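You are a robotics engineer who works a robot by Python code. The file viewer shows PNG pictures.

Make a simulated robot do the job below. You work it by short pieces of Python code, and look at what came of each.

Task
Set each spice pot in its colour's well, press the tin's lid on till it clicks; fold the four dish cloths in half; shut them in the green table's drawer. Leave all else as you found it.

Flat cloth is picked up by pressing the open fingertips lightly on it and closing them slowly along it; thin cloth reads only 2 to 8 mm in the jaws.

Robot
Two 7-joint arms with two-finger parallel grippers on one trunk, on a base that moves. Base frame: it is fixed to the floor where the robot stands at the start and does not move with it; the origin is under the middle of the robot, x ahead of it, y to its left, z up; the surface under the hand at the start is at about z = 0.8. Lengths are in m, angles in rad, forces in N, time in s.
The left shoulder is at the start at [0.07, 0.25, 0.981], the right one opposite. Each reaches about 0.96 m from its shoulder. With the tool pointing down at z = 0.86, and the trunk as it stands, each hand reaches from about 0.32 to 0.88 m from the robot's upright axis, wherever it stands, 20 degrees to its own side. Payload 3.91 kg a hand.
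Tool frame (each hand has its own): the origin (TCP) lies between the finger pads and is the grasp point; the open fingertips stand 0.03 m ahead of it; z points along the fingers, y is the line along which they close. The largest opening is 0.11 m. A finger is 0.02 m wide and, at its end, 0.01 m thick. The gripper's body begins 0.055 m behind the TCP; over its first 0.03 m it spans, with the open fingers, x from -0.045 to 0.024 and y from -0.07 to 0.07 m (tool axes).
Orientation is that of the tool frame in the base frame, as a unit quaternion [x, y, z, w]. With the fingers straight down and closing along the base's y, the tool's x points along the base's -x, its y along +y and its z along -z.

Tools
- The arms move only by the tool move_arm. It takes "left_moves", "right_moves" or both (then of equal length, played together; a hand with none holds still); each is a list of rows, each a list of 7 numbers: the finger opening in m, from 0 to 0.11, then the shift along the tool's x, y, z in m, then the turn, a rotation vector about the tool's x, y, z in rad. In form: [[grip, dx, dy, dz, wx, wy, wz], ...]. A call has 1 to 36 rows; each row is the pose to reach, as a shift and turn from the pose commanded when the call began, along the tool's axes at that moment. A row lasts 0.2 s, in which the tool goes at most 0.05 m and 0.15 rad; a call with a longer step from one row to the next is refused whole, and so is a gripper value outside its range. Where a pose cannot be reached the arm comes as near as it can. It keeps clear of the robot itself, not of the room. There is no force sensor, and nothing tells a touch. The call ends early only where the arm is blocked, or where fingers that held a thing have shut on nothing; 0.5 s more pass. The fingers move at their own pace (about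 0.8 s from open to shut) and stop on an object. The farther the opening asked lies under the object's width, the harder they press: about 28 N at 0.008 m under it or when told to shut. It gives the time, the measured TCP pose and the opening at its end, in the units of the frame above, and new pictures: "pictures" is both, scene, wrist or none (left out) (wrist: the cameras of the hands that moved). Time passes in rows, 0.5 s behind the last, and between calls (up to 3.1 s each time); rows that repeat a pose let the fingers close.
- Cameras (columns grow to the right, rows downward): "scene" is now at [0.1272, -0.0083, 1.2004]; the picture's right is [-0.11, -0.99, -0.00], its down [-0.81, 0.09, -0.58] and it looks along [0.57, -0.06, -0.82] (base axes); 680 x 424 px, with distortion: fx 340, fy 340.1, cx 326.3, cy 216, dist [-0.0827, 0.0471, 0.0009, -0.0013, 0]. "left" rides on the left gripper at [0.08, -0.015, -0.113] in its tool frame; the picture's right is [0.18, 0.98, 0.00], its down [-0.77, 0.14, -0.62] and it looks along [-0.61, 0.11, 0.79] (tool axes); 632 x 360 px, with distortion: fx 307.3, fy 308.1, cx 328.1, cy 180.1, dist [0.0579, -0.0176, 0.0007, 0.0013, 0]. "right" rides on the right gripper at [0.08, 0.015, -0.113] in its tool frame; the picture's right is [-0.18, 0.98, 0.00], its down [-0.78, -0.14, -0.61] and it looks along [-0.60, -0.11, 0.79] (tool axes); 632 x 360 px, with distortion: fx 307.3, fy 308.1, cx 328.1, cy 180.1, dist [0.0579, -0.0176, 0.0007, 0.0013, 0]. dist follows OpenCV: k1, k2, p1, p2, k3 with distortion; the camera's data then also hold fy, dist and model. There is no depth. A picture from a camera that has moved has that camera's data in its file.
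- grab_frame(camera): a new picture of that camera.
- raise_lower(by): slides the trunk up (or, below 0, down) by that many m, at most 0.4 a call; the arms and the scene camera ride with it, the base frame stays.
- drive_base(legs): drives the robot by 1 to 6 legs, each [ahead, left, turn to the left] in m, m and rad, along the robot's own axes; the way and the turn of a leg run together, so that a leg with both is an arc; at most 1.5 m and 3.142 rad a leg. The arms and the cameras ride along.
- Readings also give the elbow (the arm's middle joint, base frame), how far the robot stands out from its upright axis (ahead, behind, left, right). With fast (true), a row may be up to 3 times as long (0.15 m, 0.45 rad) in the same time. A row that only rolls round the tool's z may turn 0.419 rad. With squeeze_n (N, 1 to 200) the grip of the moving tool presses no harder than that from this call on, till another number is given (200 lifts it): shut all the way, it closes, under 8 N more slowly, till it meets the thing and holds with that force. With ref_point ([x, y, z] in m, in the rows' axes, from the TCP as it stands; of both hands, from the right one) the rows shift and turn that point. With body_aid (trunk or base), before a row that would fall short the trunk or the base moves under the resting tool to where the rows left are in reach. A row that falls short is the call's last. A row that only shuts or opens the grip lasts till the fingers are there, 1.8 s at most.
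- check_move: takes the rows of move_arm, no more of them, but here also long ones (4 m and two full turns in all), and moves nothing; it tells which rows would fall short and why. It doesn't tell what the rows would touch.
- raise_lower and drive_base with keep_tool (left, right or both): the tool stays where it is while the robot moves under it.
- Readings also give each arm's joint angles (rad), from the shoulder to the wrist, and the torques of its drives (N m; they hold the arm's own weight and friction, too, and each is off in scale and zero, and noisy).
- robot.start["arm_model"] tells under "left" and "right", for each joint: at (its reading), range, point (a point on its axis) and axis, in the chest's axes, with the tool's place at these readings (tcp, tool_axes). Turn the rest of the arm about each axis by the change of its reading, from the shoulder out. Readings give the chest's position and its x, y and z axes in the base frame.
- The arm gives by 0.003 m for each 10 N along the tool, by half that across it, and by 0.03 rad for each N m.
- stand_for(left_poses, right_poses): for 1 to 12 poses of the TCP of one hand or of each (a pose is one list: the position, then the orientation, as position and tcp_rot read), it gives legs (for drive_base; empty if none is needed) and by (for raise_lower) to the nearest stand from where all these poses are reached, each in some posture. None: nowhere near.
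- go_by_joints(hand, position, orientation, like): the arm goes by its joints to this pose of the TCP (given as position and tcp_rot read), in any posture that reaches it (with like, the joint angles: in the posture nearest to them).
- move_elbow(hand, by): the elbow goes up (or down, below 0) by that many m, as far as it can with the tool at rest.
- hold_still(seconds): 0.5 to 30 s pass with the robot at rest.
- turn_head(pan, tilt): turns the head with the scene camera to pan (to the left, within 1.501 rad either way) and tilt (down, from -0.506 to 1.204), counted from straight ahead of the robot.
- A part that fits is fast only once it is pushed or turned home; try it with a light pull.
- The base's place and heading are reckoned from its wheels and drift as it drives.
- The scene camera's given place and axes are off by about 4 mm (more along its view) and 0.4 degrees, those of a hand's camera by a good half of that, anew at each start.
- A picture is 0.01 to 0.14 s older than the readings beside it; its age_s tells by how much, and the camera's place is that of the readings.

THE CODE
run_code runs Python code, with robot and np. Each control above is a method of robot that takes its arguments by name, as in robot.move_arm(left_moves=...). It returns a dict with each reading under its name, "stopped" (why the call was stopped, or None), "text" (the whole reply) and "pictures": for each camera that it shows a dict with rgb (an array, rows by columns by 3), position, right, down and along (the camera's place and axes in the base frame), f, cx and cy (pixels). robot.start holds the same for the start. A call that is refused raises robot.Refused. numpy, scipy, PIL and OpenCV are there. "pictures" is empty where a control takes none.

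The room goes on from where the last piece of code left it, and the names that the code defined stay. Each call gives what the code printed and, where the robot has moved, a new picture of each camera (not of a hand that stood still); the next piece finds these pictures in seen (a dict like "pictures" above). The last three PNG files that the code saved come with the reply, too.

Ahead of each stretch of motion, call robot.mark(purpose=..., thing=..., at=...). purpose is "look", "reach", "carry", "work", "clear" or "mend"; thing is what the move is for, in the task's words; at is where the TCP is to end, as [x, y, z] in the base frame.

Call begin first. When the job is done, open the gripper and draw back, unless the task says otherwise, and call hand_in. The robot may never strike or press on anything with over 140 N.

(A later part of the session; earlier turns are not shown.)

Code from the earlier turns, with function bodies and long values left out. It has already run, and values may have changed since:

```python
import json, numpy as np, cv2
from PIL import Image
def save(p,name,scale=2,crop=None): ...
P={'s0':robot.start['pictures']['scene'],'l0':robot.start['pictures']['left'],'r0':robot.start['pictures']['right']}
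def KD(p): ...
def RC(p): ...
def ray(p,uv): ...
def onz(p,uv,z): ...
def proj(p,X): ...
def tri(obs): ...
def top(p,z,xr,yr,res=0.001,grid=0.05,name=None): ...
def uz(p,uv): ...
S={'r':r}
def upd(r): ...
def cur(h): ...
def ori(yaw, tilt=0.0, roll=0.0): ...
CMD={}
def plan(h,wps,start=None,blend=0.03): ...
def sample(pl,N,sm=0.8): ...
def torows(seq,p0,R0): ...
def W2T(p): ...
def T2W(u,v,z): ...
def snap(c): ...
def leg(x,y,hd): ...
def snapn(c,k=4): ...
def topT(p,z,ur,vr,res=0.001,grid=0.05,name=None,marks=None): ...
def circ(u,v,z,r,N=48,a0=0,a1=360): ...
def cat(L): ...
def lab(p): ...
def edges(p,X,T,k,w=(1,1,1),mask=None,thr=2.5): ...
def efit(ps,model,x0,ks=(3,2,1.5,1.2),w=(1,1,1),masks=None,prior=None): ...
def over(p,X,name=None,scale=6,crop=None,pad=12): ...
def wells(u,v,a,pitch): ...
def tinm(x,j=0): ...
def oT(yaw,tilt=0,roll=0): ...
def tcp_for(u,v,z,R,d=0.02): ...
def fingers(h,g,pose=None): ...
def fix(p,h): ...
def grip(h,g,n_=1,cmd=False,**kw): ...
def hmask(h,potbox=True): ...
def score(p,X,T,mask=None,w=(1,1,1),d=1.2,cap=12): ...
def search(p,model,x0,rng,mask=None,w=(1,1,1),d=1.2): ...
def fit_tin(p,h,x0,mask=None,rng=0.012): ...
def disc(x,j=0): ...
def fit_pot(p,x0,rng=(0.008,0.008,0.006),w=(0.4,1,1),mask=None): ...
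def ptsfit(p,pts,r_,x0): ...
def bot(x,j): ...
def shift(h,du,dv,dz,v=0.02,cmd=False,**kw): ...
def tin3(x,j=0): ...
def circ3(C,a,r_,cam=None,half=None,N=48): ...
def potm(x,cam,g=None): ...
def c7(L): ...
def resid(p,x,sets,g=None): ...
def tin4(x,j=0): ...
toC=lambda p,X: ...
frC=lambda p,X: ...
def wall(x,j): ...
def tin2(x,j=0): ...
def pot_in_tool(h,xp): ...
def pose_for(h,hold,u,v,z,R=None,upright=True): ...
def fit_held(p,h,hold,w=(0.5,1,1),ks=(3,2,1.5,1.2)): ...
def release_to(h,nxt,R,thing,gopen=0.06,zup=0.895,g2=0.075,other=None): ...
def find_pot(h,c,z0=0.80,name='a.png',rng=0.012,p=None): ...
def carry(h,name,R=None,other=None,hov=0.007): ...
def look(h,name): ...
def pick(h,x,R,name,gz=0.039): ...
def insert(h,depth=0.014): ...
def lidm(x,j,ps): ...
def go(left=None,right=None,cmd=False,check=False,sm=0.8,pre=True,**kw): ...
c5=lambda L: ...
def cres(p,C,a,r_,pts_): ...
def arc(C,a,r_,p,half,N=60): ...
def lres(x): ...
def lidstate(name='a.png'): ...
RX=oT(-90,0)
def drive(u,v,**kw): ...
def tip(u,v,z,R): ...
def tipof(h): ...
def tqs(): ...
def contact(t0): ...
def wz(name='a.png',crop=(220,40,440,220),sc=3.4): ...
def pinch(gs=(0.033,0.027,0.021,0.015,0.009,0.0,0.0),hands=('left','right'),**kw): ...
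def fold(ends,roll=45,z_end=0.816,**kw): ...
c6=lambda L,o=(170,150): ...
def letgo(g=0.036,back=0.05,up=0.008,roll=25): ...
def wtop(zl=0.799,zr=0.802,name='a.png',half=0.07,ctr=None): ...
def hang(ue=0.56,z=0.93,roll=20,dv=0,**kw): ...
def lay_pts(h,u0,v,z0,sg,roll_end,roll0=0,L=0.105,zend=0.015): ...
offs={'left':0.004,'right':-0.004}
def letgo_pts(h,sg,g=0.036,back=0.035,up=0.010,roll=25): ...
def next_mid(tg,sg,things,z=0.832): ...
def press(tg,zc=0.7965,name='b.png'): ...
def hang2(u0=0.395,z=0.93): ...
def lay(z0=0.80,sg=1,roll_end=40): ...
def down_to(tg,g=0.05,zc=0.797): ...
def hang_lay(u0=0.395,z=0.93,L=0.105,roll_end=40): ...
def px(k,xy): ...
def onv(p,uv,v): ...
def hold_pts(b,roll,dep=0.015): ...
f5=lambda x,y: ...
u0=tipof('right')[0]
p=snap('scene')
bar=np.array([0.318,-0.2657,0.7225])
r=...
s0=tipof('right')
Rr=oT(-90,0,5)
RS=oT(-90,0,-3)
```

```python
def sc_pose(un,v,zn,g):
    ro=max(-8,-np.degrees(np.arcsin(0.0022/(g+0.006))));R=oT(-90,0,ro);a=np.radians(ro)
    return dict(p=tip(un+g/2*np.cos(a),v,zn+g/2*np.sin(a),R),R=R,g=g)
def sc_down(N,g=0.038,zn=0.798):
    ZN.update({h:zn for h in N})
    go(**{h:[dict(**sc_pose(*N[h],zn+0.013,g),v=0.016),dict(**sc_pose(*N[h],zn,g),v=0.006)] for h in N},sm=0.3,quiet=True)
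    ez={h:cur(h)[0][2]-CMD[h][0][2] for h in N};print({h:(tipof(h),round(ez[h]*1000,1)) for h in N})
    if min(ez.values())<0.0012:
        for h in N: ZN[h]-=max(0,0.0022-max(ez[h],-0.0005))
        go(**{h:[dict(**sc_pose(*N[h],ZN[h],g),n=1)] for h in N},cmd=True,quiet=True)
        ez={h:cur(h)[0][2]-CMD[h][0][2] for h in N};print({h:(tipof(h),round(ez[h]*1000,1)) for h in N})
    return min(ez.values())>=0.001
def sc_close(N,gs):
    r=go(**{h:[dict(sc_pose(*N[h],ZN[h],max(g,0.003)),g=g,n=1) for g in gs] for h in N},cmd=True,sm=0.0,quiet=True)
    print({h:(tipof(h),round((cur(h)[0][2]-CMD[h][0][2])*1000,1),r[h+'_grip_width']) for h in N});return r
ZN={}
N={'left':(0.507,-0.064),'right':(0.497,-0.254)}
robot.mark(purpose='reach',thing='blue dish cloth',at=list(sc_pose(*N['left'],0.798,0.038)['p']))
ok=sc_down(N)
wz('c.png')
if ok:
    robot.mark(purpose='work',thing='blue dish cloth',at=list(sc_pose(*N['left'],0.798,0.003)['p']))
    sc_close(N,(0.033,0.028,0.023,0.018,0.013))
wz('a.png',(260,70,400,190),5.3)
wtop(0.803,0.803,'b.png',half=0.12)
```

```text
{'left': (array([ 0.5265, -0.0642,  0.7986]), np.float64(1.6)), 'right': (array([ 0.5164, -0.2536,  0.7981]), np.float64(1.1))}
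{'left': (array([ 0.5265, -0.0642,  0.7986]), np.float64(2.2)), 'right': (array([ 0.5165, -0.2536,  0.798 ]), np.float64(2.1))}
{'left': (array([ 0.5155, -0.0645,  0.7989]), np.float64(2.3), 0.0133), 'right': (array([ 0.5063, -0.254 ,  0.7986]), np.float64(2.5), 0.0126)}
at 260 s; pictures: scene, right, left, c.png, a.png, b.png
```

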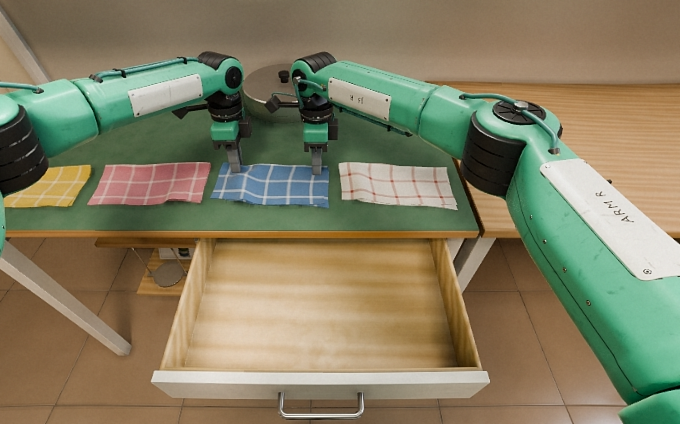

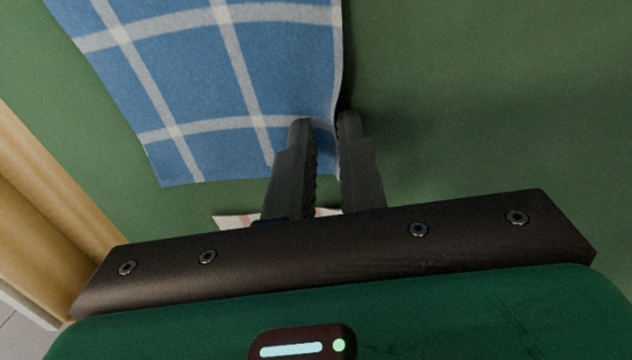

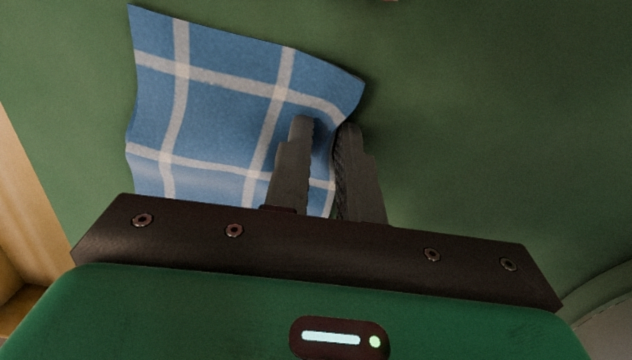

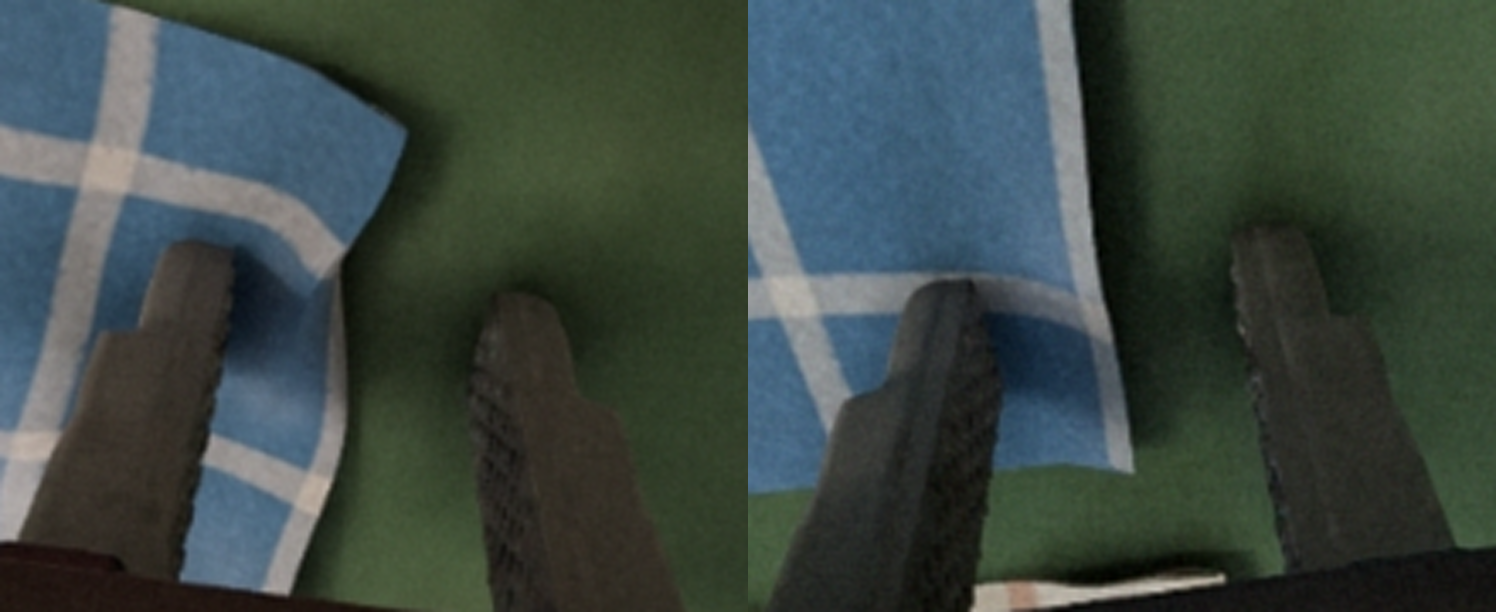

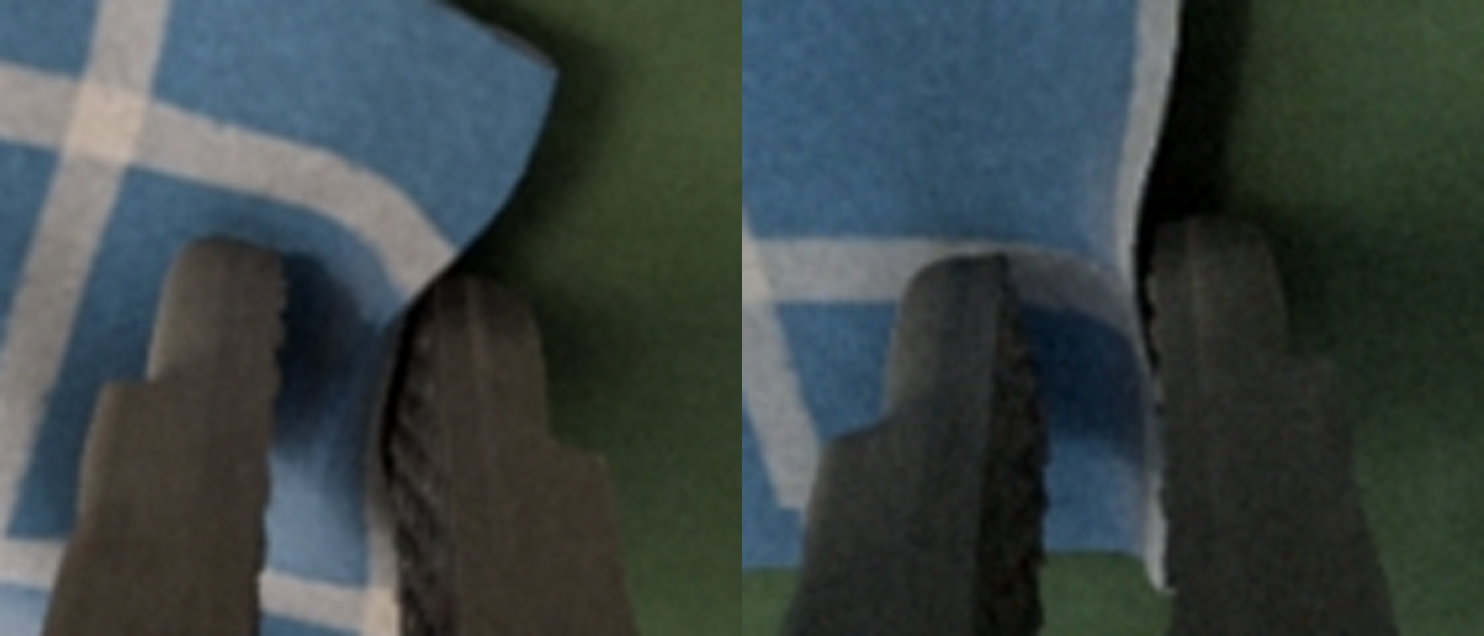

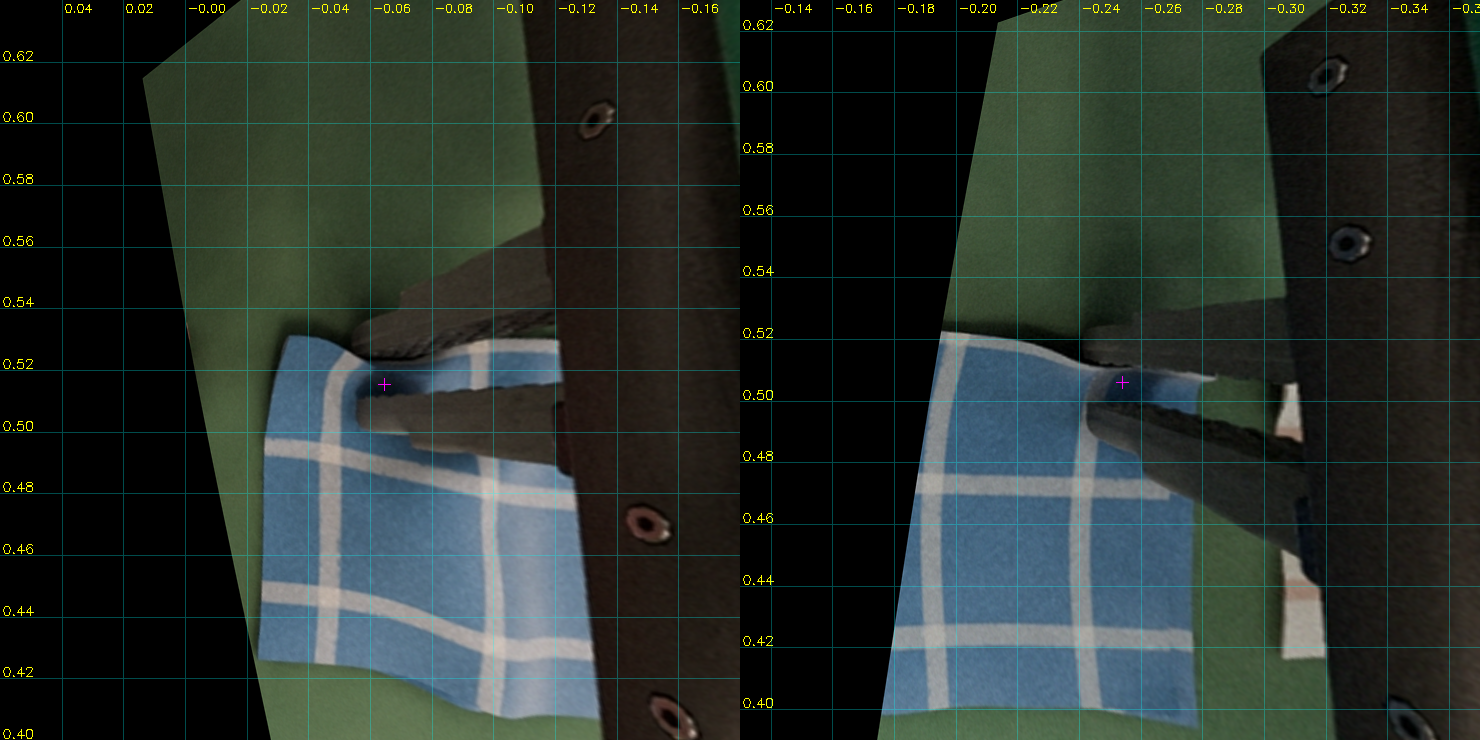

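```python
r=sc_close(N,(0.008,0.0,0.0))
def to_hang(vs,ue=0.30,ze=0.87,zt=0.925):
    a={}
    for h in ('left','right'):
        s0=tipof(h);dv=vs[h]-s0[1];u1=ue+offs[h]
        a[h]=[dict(p=tip(s0[0]-0.012,s0[1],0.845,RX),R=RX,v=0.016),dict(p=tip(s0[0]-0.05,s0[1],0.895,RX),v=0.02),dict(p=tip(s0[0]-0.105,s0[1]+0.05*dv,zt,RX),v=0.022),dict(p=tip(u1+0.015,s0[1]+0.85*dv,zt-0.005,RX),v=0.026),dict(p=tip(u1,vs[h],ze,RX),v=0.018)]
    return a
w=[r[h+'_grip_width'] for h in N]
if min(w)>0.0015:
    vs={'left':-0.068,'right':-0.258}
    robot.mark(purpose='carry',thing='blue dish cloth',at=list(tip(0.21,-0.068,0.70,oT(-90,0,25))))
    go(**to_hang(vs))
    P['wl_g']=fix(snap('left'),'left');P['wr_g']=fix(snap('right'),'right');P['s_g']=snap('scene')
    save(P['s_g'],'a.png',3.5,(140,130,500,424))
```

```text
{'left': (array([ 0.5105, -0.0645,  0.7992]), np.float64(2.0), 0.0046), 'right': (array([ 0.4999, -0.2536,  0.7987]), np.float64(2.0), 0.0024)}
left N 16 t 265.0 at [0.3071 0.0422 0.9   ] uv [ 0.3023 -0.0687  0.9   ] err mm [-1.4 -1.2 -0. ] rot [-0.009  0.008 -0.   ] grip 0.0021 elbow [0.1313 0.2582 1.1433]
right N 16 t 265.0 at [ 0.3666 -0.1383  0.8975] uv [ 0.2944 -0.2586  0.8975] err mm [-1.3 -1.1 -2.5] rot [ 0.004 -0.001 -0.002] grip 0.0021 elbow [ 0.2404 -0.6268  1.117 ]
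at 265 s; pictures: scene, right, left, a.png
```

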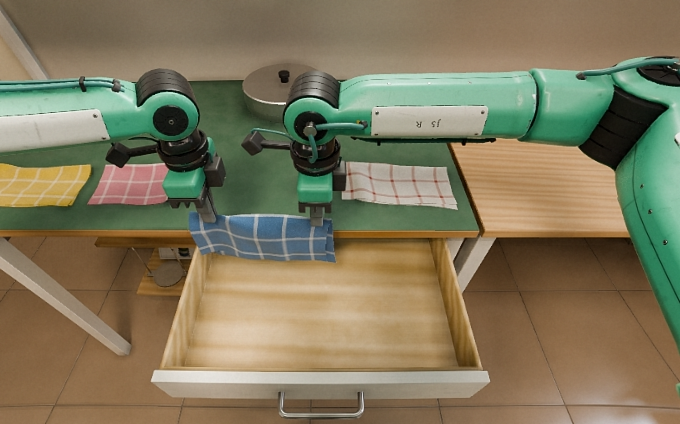

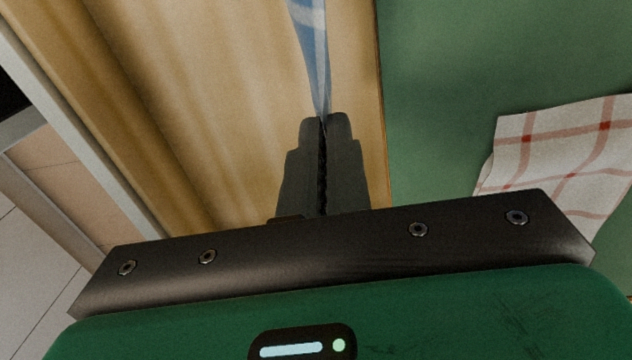

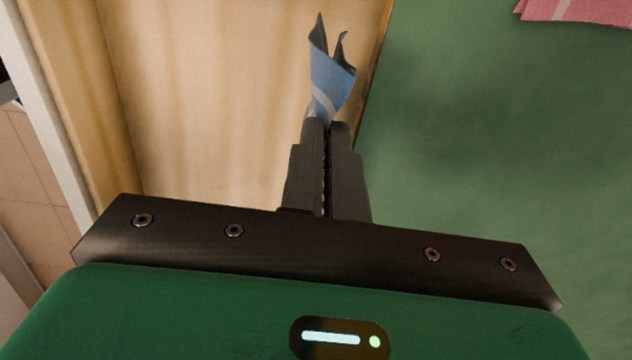

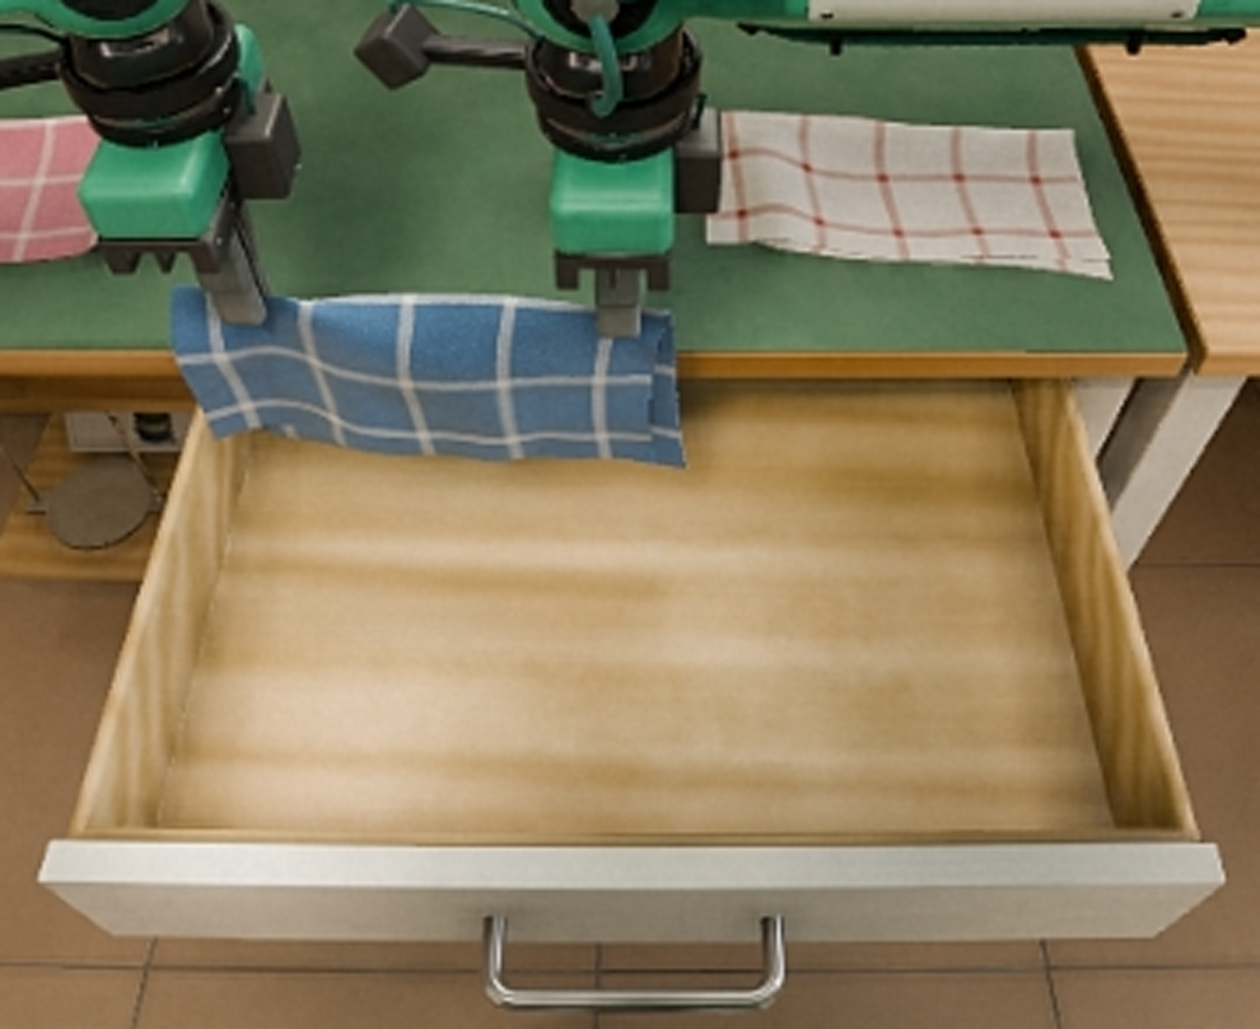

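```python
pl,pr,ps=P['wl_g'],P['wr_g'],P['s_g']
f35=lambda x,y:np.array([140+(x+0.5)/3.5-0.5,130+(y+0.5)/3.5-0.5])
print('scene front top far/near',W2T(onz(ps,f35(630,843),0.766)),W2T(onz(ps,f35(630,884),0.766)),'wood inner',W2T(onz(ps,f35(630,831),0.757)))
ims=[]
for p,vr in ((pl,(-0.30,0.02)),(pr,(-0.54,-0.22))):
    ims.append(topT(p,0.766,(0.03,0.19),vr,0.00043,0.01))
row1=np.hstack([i[:370,:740] for i in ims]);ims=[]
for p,vr in ((pl,(-0.30,0.02)),(pr,(-0.54,-0.22))):
    ims.append(topT(p,0.683,(0.03,0.19),vr,0.00043,0.01))
Image.fromarray(np.vstack([row1,np.hstack([i[:370,:740] for i in ims])])).save('a.png')
print('table edge L,R',W2T(onz(pl,np.array([375,60]),0.798)),W2T(onz(pr,np.array([386,130]),0.798)))
def clear(ut,zt,roll,g,uf=0.09,ue=0.329):
    a=np.radians(roll);d=np.array([np.sin(a),-np.cos(a)]);y=np.array([np.cos(a),np.sin(a)]);T=np.array([ut,zt]);pts=[]
    for s in np.arange(0,0.085,0.003):
        for sg in (-1,1): pts.append(T-s*d+sg*(g/2+0.01+0.016*s/0.085)*y)
    for w in np.arange(-0.07,0.0701,0.0035): pts.append(T-0.085*d+w*y)
    for s in np.arange(0.085,0.15,0.003):
        for sg in (-1,1): pts.append(T-s*d+sg*0.07*y)
    pts=np.array(pts)
    def db(lo,hi):
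        q=np.maximum(np.array(lo)-pts,pts-np.array(hi));return (np.linalg.norm(np.maximum(q,0),axis=1)+np.minimum(q.max(1),0)).min()
    return np.round([db((ue,0.77),(1,0.799)),db((uf-0.028,0.67),(uf,0.767)),pts[:,1].min()-0.683],4)
for q in [(0.30,0.80,0,0.003),(0.283,0.78,5,0.003),(0.26,0.755,11,0.003),(0.235,0.732,17,0.003),(0.212,0.712,22,0.003),(0.198,0.70,25,0.003),(0.213,0.707,25,0.034),(0.185,0.715,18,0.034)]: print(q,clear(*q))
```

```text
scene front top far/near [ 0.0806 -0.2634  0.766 ] [ 0.0632 -0.2637  0.766 ] wood inner [ 0.0886 -0.2631  0.757 ]
table edge L,R [ 0.3337 -0.0489  0.798 ] [ 0.3329 -0.3031  0.798 ]
(0.3, 0.8, 0, 0.003) [0.0174 0.1831 0.117 ]
(0.283, 0.78, 5, 0.003) [0.0326 0.1477 0.096 ]
(0.26, 0.755, 11, 0.003) [0.0553 0.103  0.0698]
(0.235, 0.732, 17, 0.003) [0.0625 0.0591 0.0456]
(0.212, 0.712, 22, 0.003) [0.0859 0.0225 0.0247]
(0.198, 0.7, 25, 0.003) [ 0.1038 -0.0002  0.0121]
(0.213, 0.707, 25, 0.034) [0.0897 0.0161 0.0126]
(0.185, 0.715, 18, 0.034) [0.1053 0.0075 0.0237]
at 265 s; pictures: a.png
```

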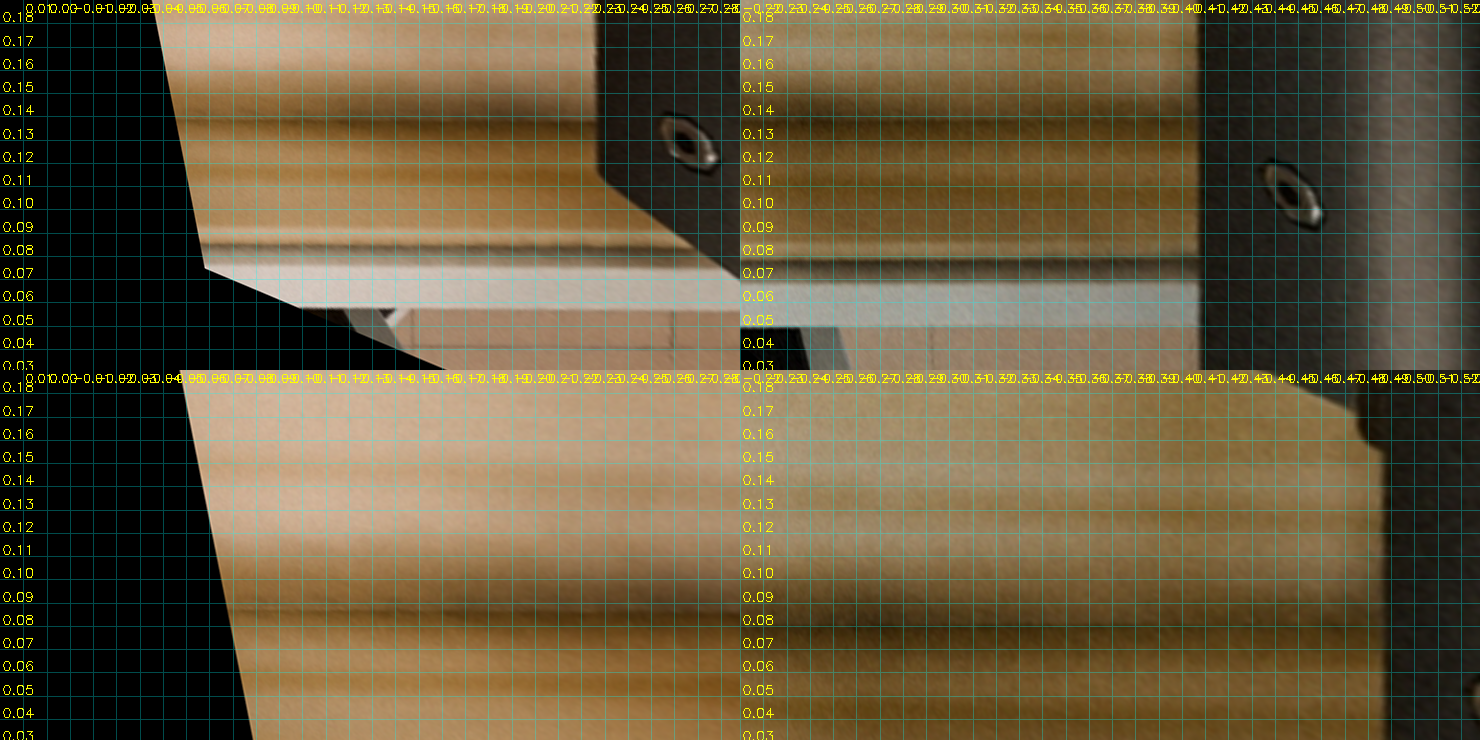

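```python
def drop_pts(h,v,z0=0.68,du=0.0):
    w=[];o=offs[h]*0.75+du
    for u,hh,ro,sp in ((0.307,0.14,0,0.018),(0.303,0.116,1,0.014),(0.286,0.096,5,0.015),(0.262,0.072,11,0.015),(0.238,0.050,17,0.015),(0.215,0.031,22,0.015),(0.203,0.018,24,0.012)):
        R=oT(-90,0,ro);w.append(dict(p=tip(u+o,v,z0+hh,R),R=R,v=sp,w=0.1))
    return w
robot.mark(purpose='carry',thing='blue dish cloth',at=list(drop_pts('left',-0.068)[-1]['p']))
go(**{h:drop_pts(h,vs[h]) for h in vs},sm=0.6)
print({h:tipof(h) for h in vs})
P['s_g']=snap('scene');save(P['s_g'],'a.png',3.5,(140,130,500,424))
wtop(0.683,0.683,'b.png',half=0.12,ctr={h:(0.25,vs[h]) for h in vs})
```

```text
left N 15 t 269.0 at [0.2053 0.0061 0.7245] uv [ 0.1943 -0.0666  0.7245] err mm [-0.   1.5 -0.9] rot [ 0.004 -0.005  0.004] grip 0.0021 elbow [0.1077 0.2781 1.032 ]
right N 15 t 269.0 at [ 0.2665 -0.1757  0.7257] uv [ 0.1875 -0.2583  0.7257] err mm [-0.1 -0.4  0.3] rot [-0.003  0.004  0.007] grip 0.0021 elbow [ 0.2432 -0.583   1.021 ]
{'left': array([ 0.2067, -0.0665,  0.6972]), 'right': array([ 0.1996, -0.2583,  0.6982])}
at 269 s; pictures: scene, right, left, a.png, b.png
```

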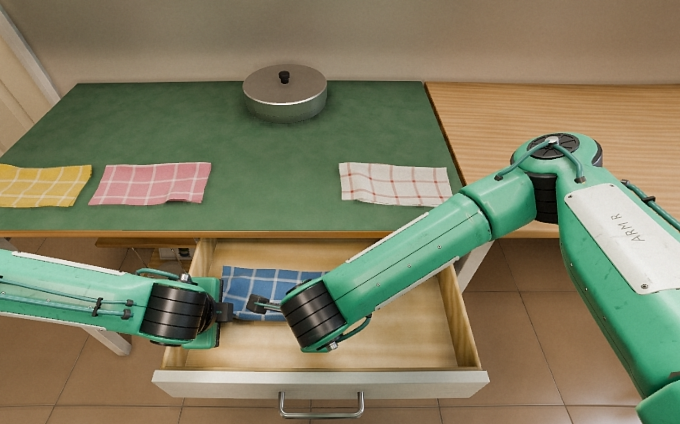

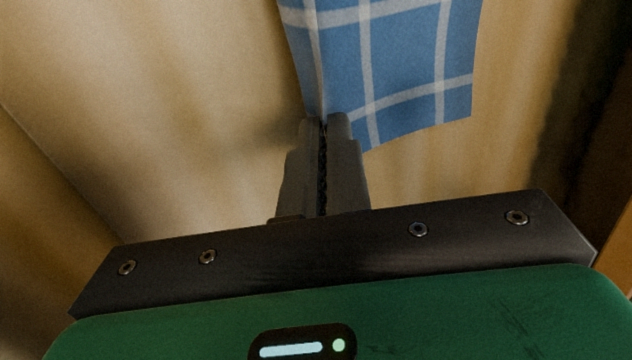

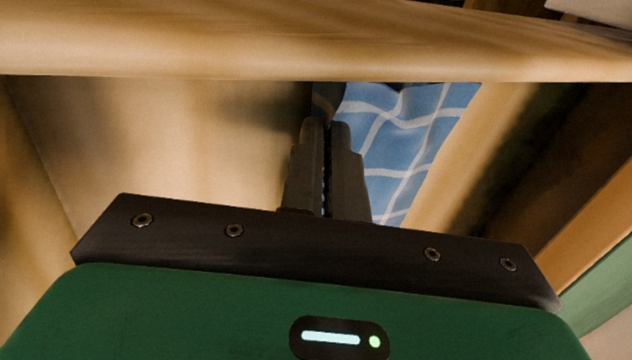

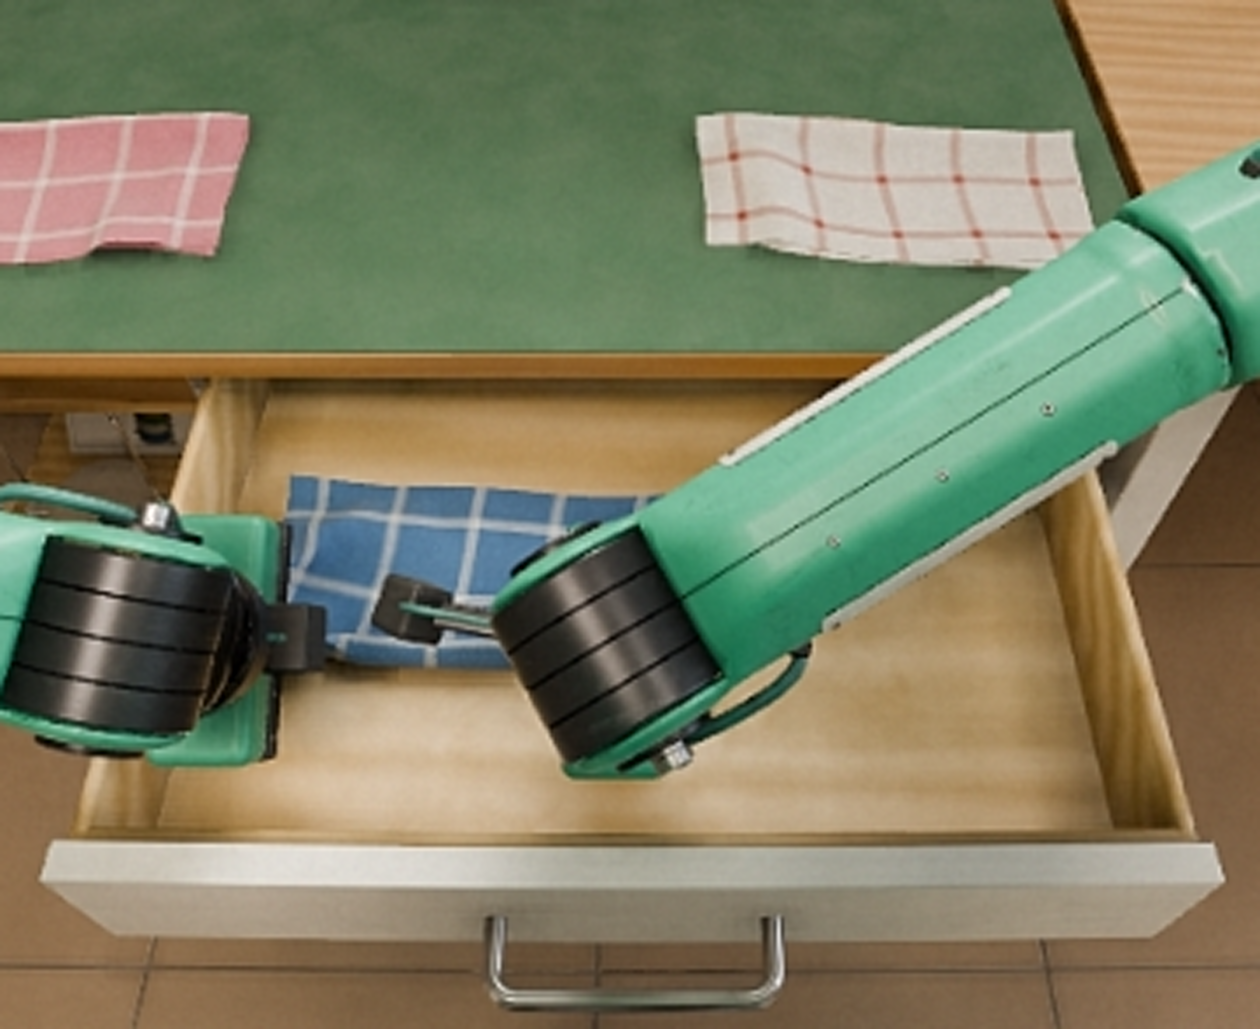

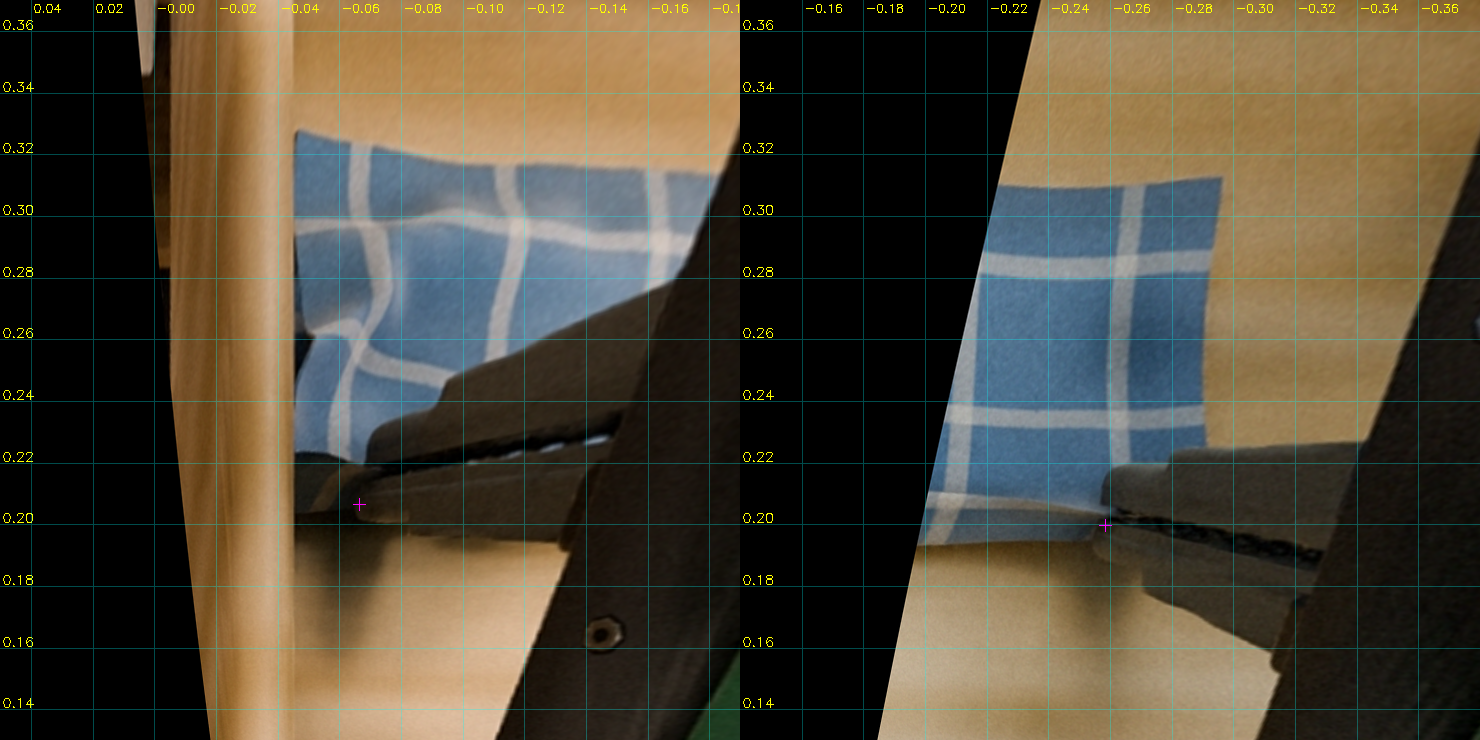

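```python
seq=[(0.191,0.703,14,0.0,2),(0.175,0.706,10,0.032,3),(0.156,0.708,7,0.032,2),(0.165,0.77,2,0.036,0)]
for u,z,ro,g,_ in seq: print(clear(u,z,ro,g,uf=0.082))
def rel_pts(h,v,dz=0.0,du=0.0,seq=seq):
    w=[];o=offs[h]*0.75+du
    for u,z,ro,g,n_ in seq:
        R=oT(-90,0,ro);w.append(dict(p=tip(u+o,v,z+dz,R),R=R,g=g,n=n_,v=0.03))
    return w
robot.mark(purpose='clear',thing='blue dish cloth',at=list(rel_pts('left',-0.068)[-1]['p']))
go(**{h:rel_pts(h,vs[h]) for h in vs},sm=0.2)
wtop(0.683,0.683,'b.png',half=0.12,ctr={h:(0.25,vs[h]) for h in vs})
wz('a.png',(220,0,560,240),2.2)
```

```text
[0.0907 0.0203 0.0176]
[0.0999 0.0141 0.0185]
[0.1139 0.0168 0.0218]
[0.1132 0.0541 0.086 ]
left N 10 t 271.6 at [ 0.1809 -0.005   0.8   ] uv [ 0.1675 -0.0684  0.8   ] err mm [ 0.7 -0.2  0. ] rot [-0.003 -0.    -0.005] grip 0.0347 elbow [0.1079 0.2842 1.0931]
right N 10 t 271.6 at [ 0.2415 -0.1853  0.8001] uv [ 0.1608 -0.2585  0.8001] err mm [-0.  -0.5  0.1] rot [ 0.002  0.001 -0.   ] grip 0.0353 elbow [ 0.2436 -0.6132  1.0549]
at 272 s; pictures: scene, right, left, b.png, a.png
```

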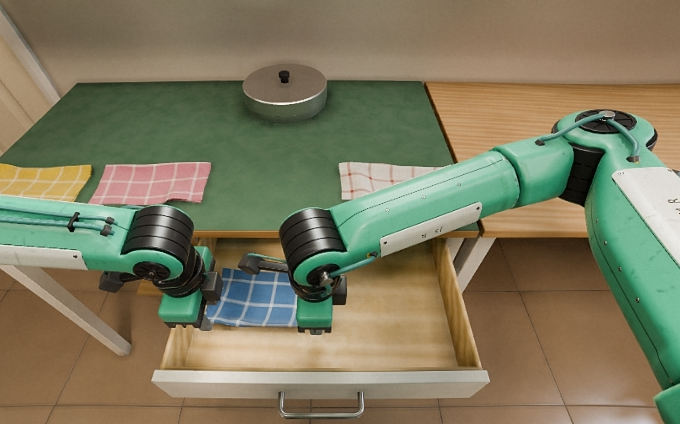

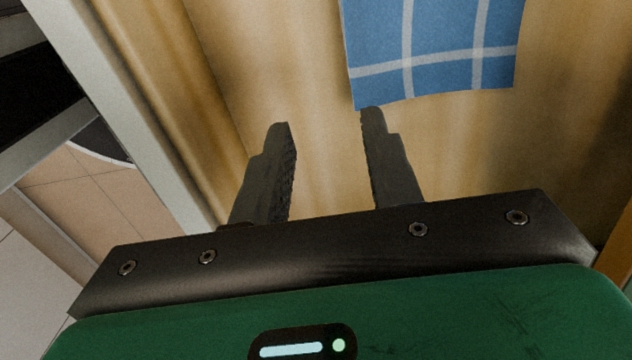

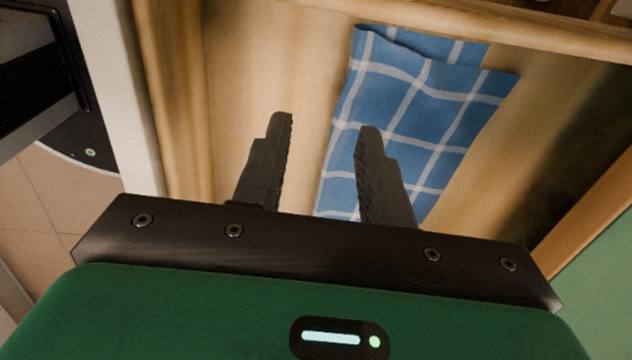

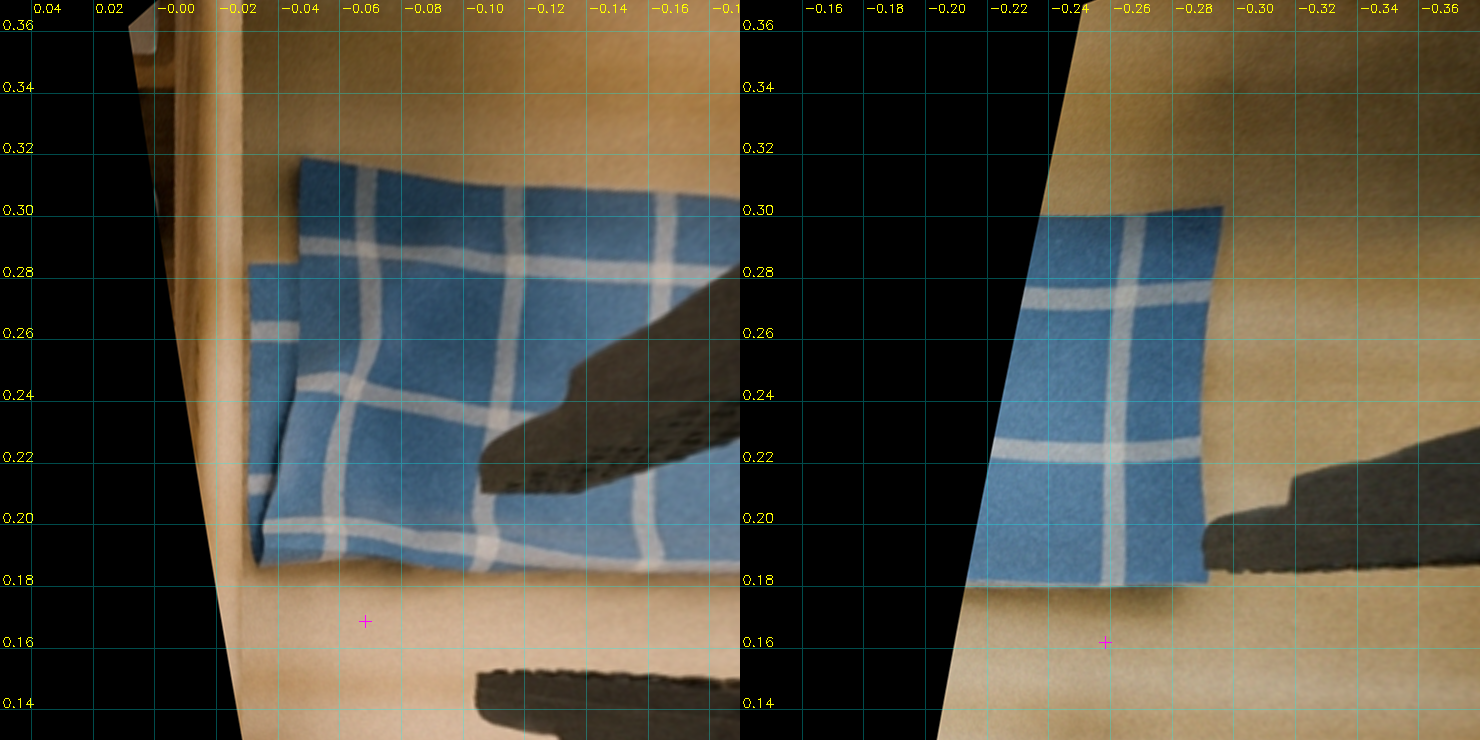

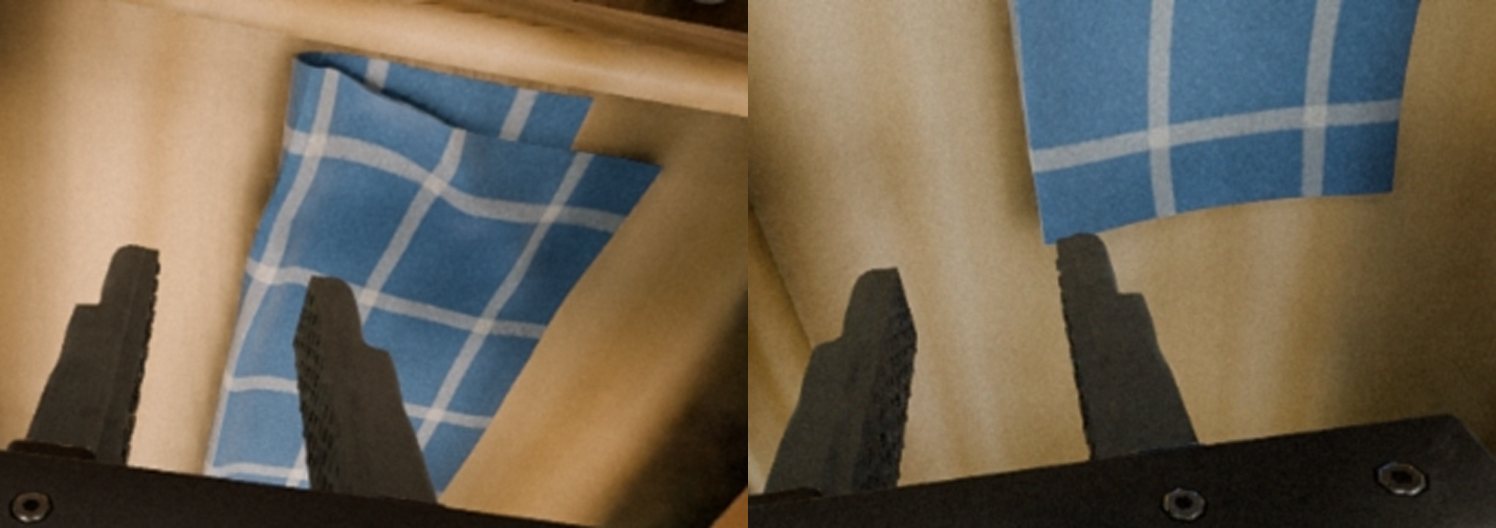

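```python
robot.mark(purpose='work',thing='blue dish cloth',at=list(tip(0.218,-0.063,0.683,RX)))
go(left=[dict(p=tip(0.225,-0.071,0.735,RX),R=RX,g=0.036,v=0.03),dict(p=tip(0.245,-0.072,0.70,RX),v=0.018),dict(p=tip(0.245,-0.072,0.683,RX),v=0.006)],sm=0.4)
for k in range(5):
    ez=cur('left')[0][2]-CMD['left'][0][2];print(tipof('left'),ez*1000,S['r']['left_joint torques'])
    if ez>0.0007: break
    go(left=[dict(p=CMD['left'][0]-[0,0,0.0018],n=1)],cmd=True,quiet=True)
wz('a.png',(220,0,560,240),2.2)
```

```text
left N 8 t 273.5 at [0.2545 0.0195 0.7142] uv [ 0.2451 -0.0714  0.7142] err mm [-0.2  0.6  1.2] rot [ 0.004 -0.001 -0.002] grip 0.0347 elbow [0.1403 0.2505 1.055 ]
[ 0.2451 -0.0713  0.6842] 1.1999999999998678 [25.28, -0.01, 6.39, 1.58, -0.06, 0.32, 0.16]
at 274 s; pictures: scene, left, a.png
```

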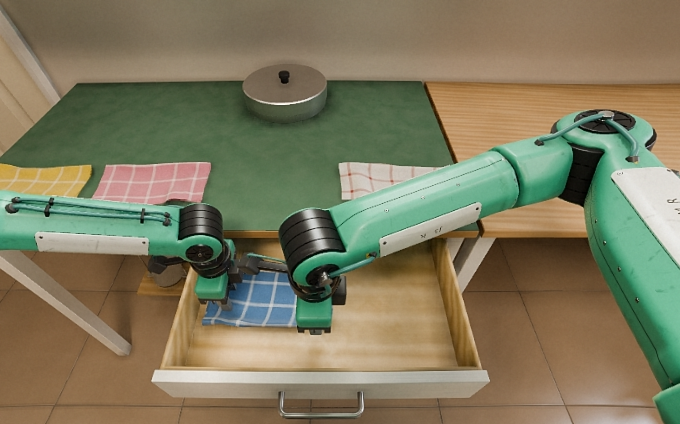

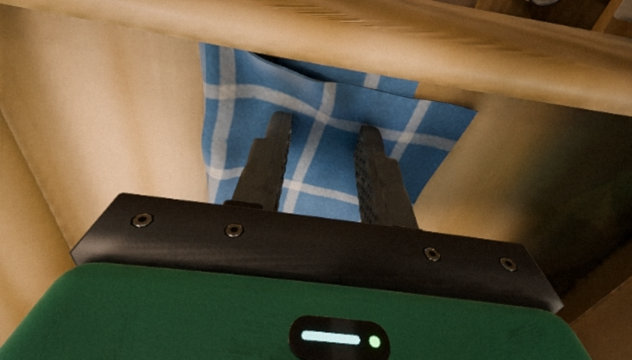

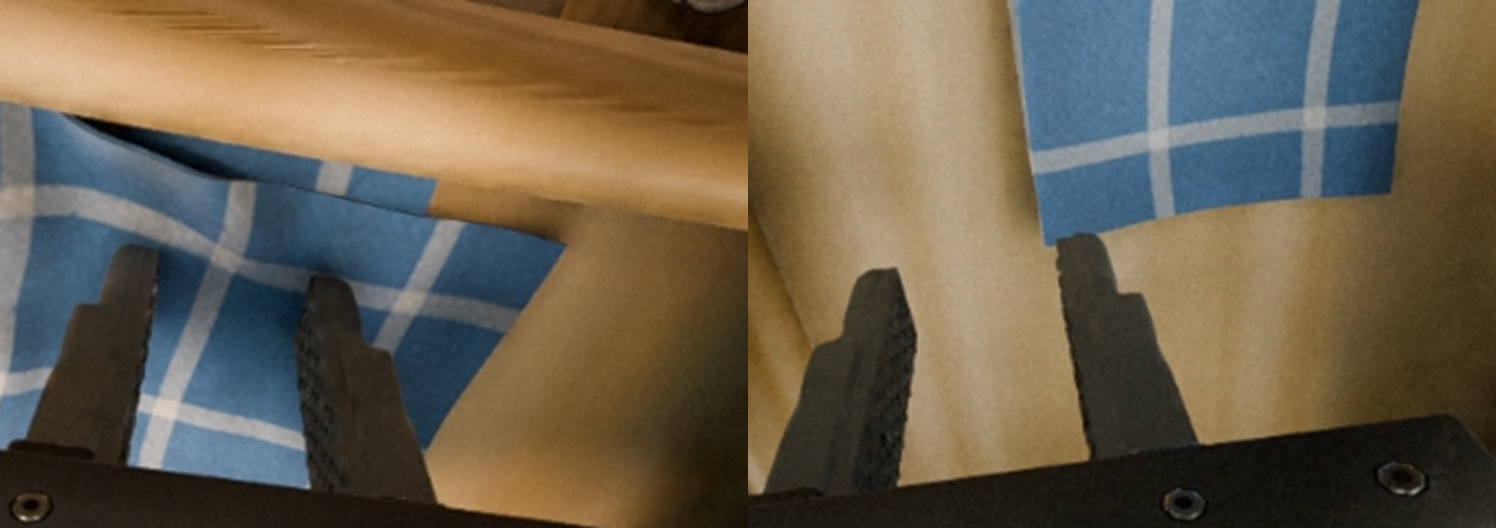

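```python
R7=oT(-84,0,0)
go(left=[dict(p=tip(0.217,-0.063,0.683,R7),R=R7,v=0.006)],cmd=True,sm=0.2)
p=fix(snap('left'),'left');topT(p,0.683,(0.14,0.34),(-0.2,0.0),0.00027,0.01,'b.png')
P['s_g']=snap('scene');save(P['s_g'],'a.png',6,(170,230,370,370))
```

```text
left N 5 t 274.9 at [0.2253 0.0181 0.7143] uv [ 0.2172 -0.0624  0.7143] err mm [0.  0.6 1.3] rot [ 0.009 -0.001  0.001] grip 0.0347 elbow [0.1253 0.2649 1.0509]
at 275 s; pictures: scene, left, b.png, a.png
```

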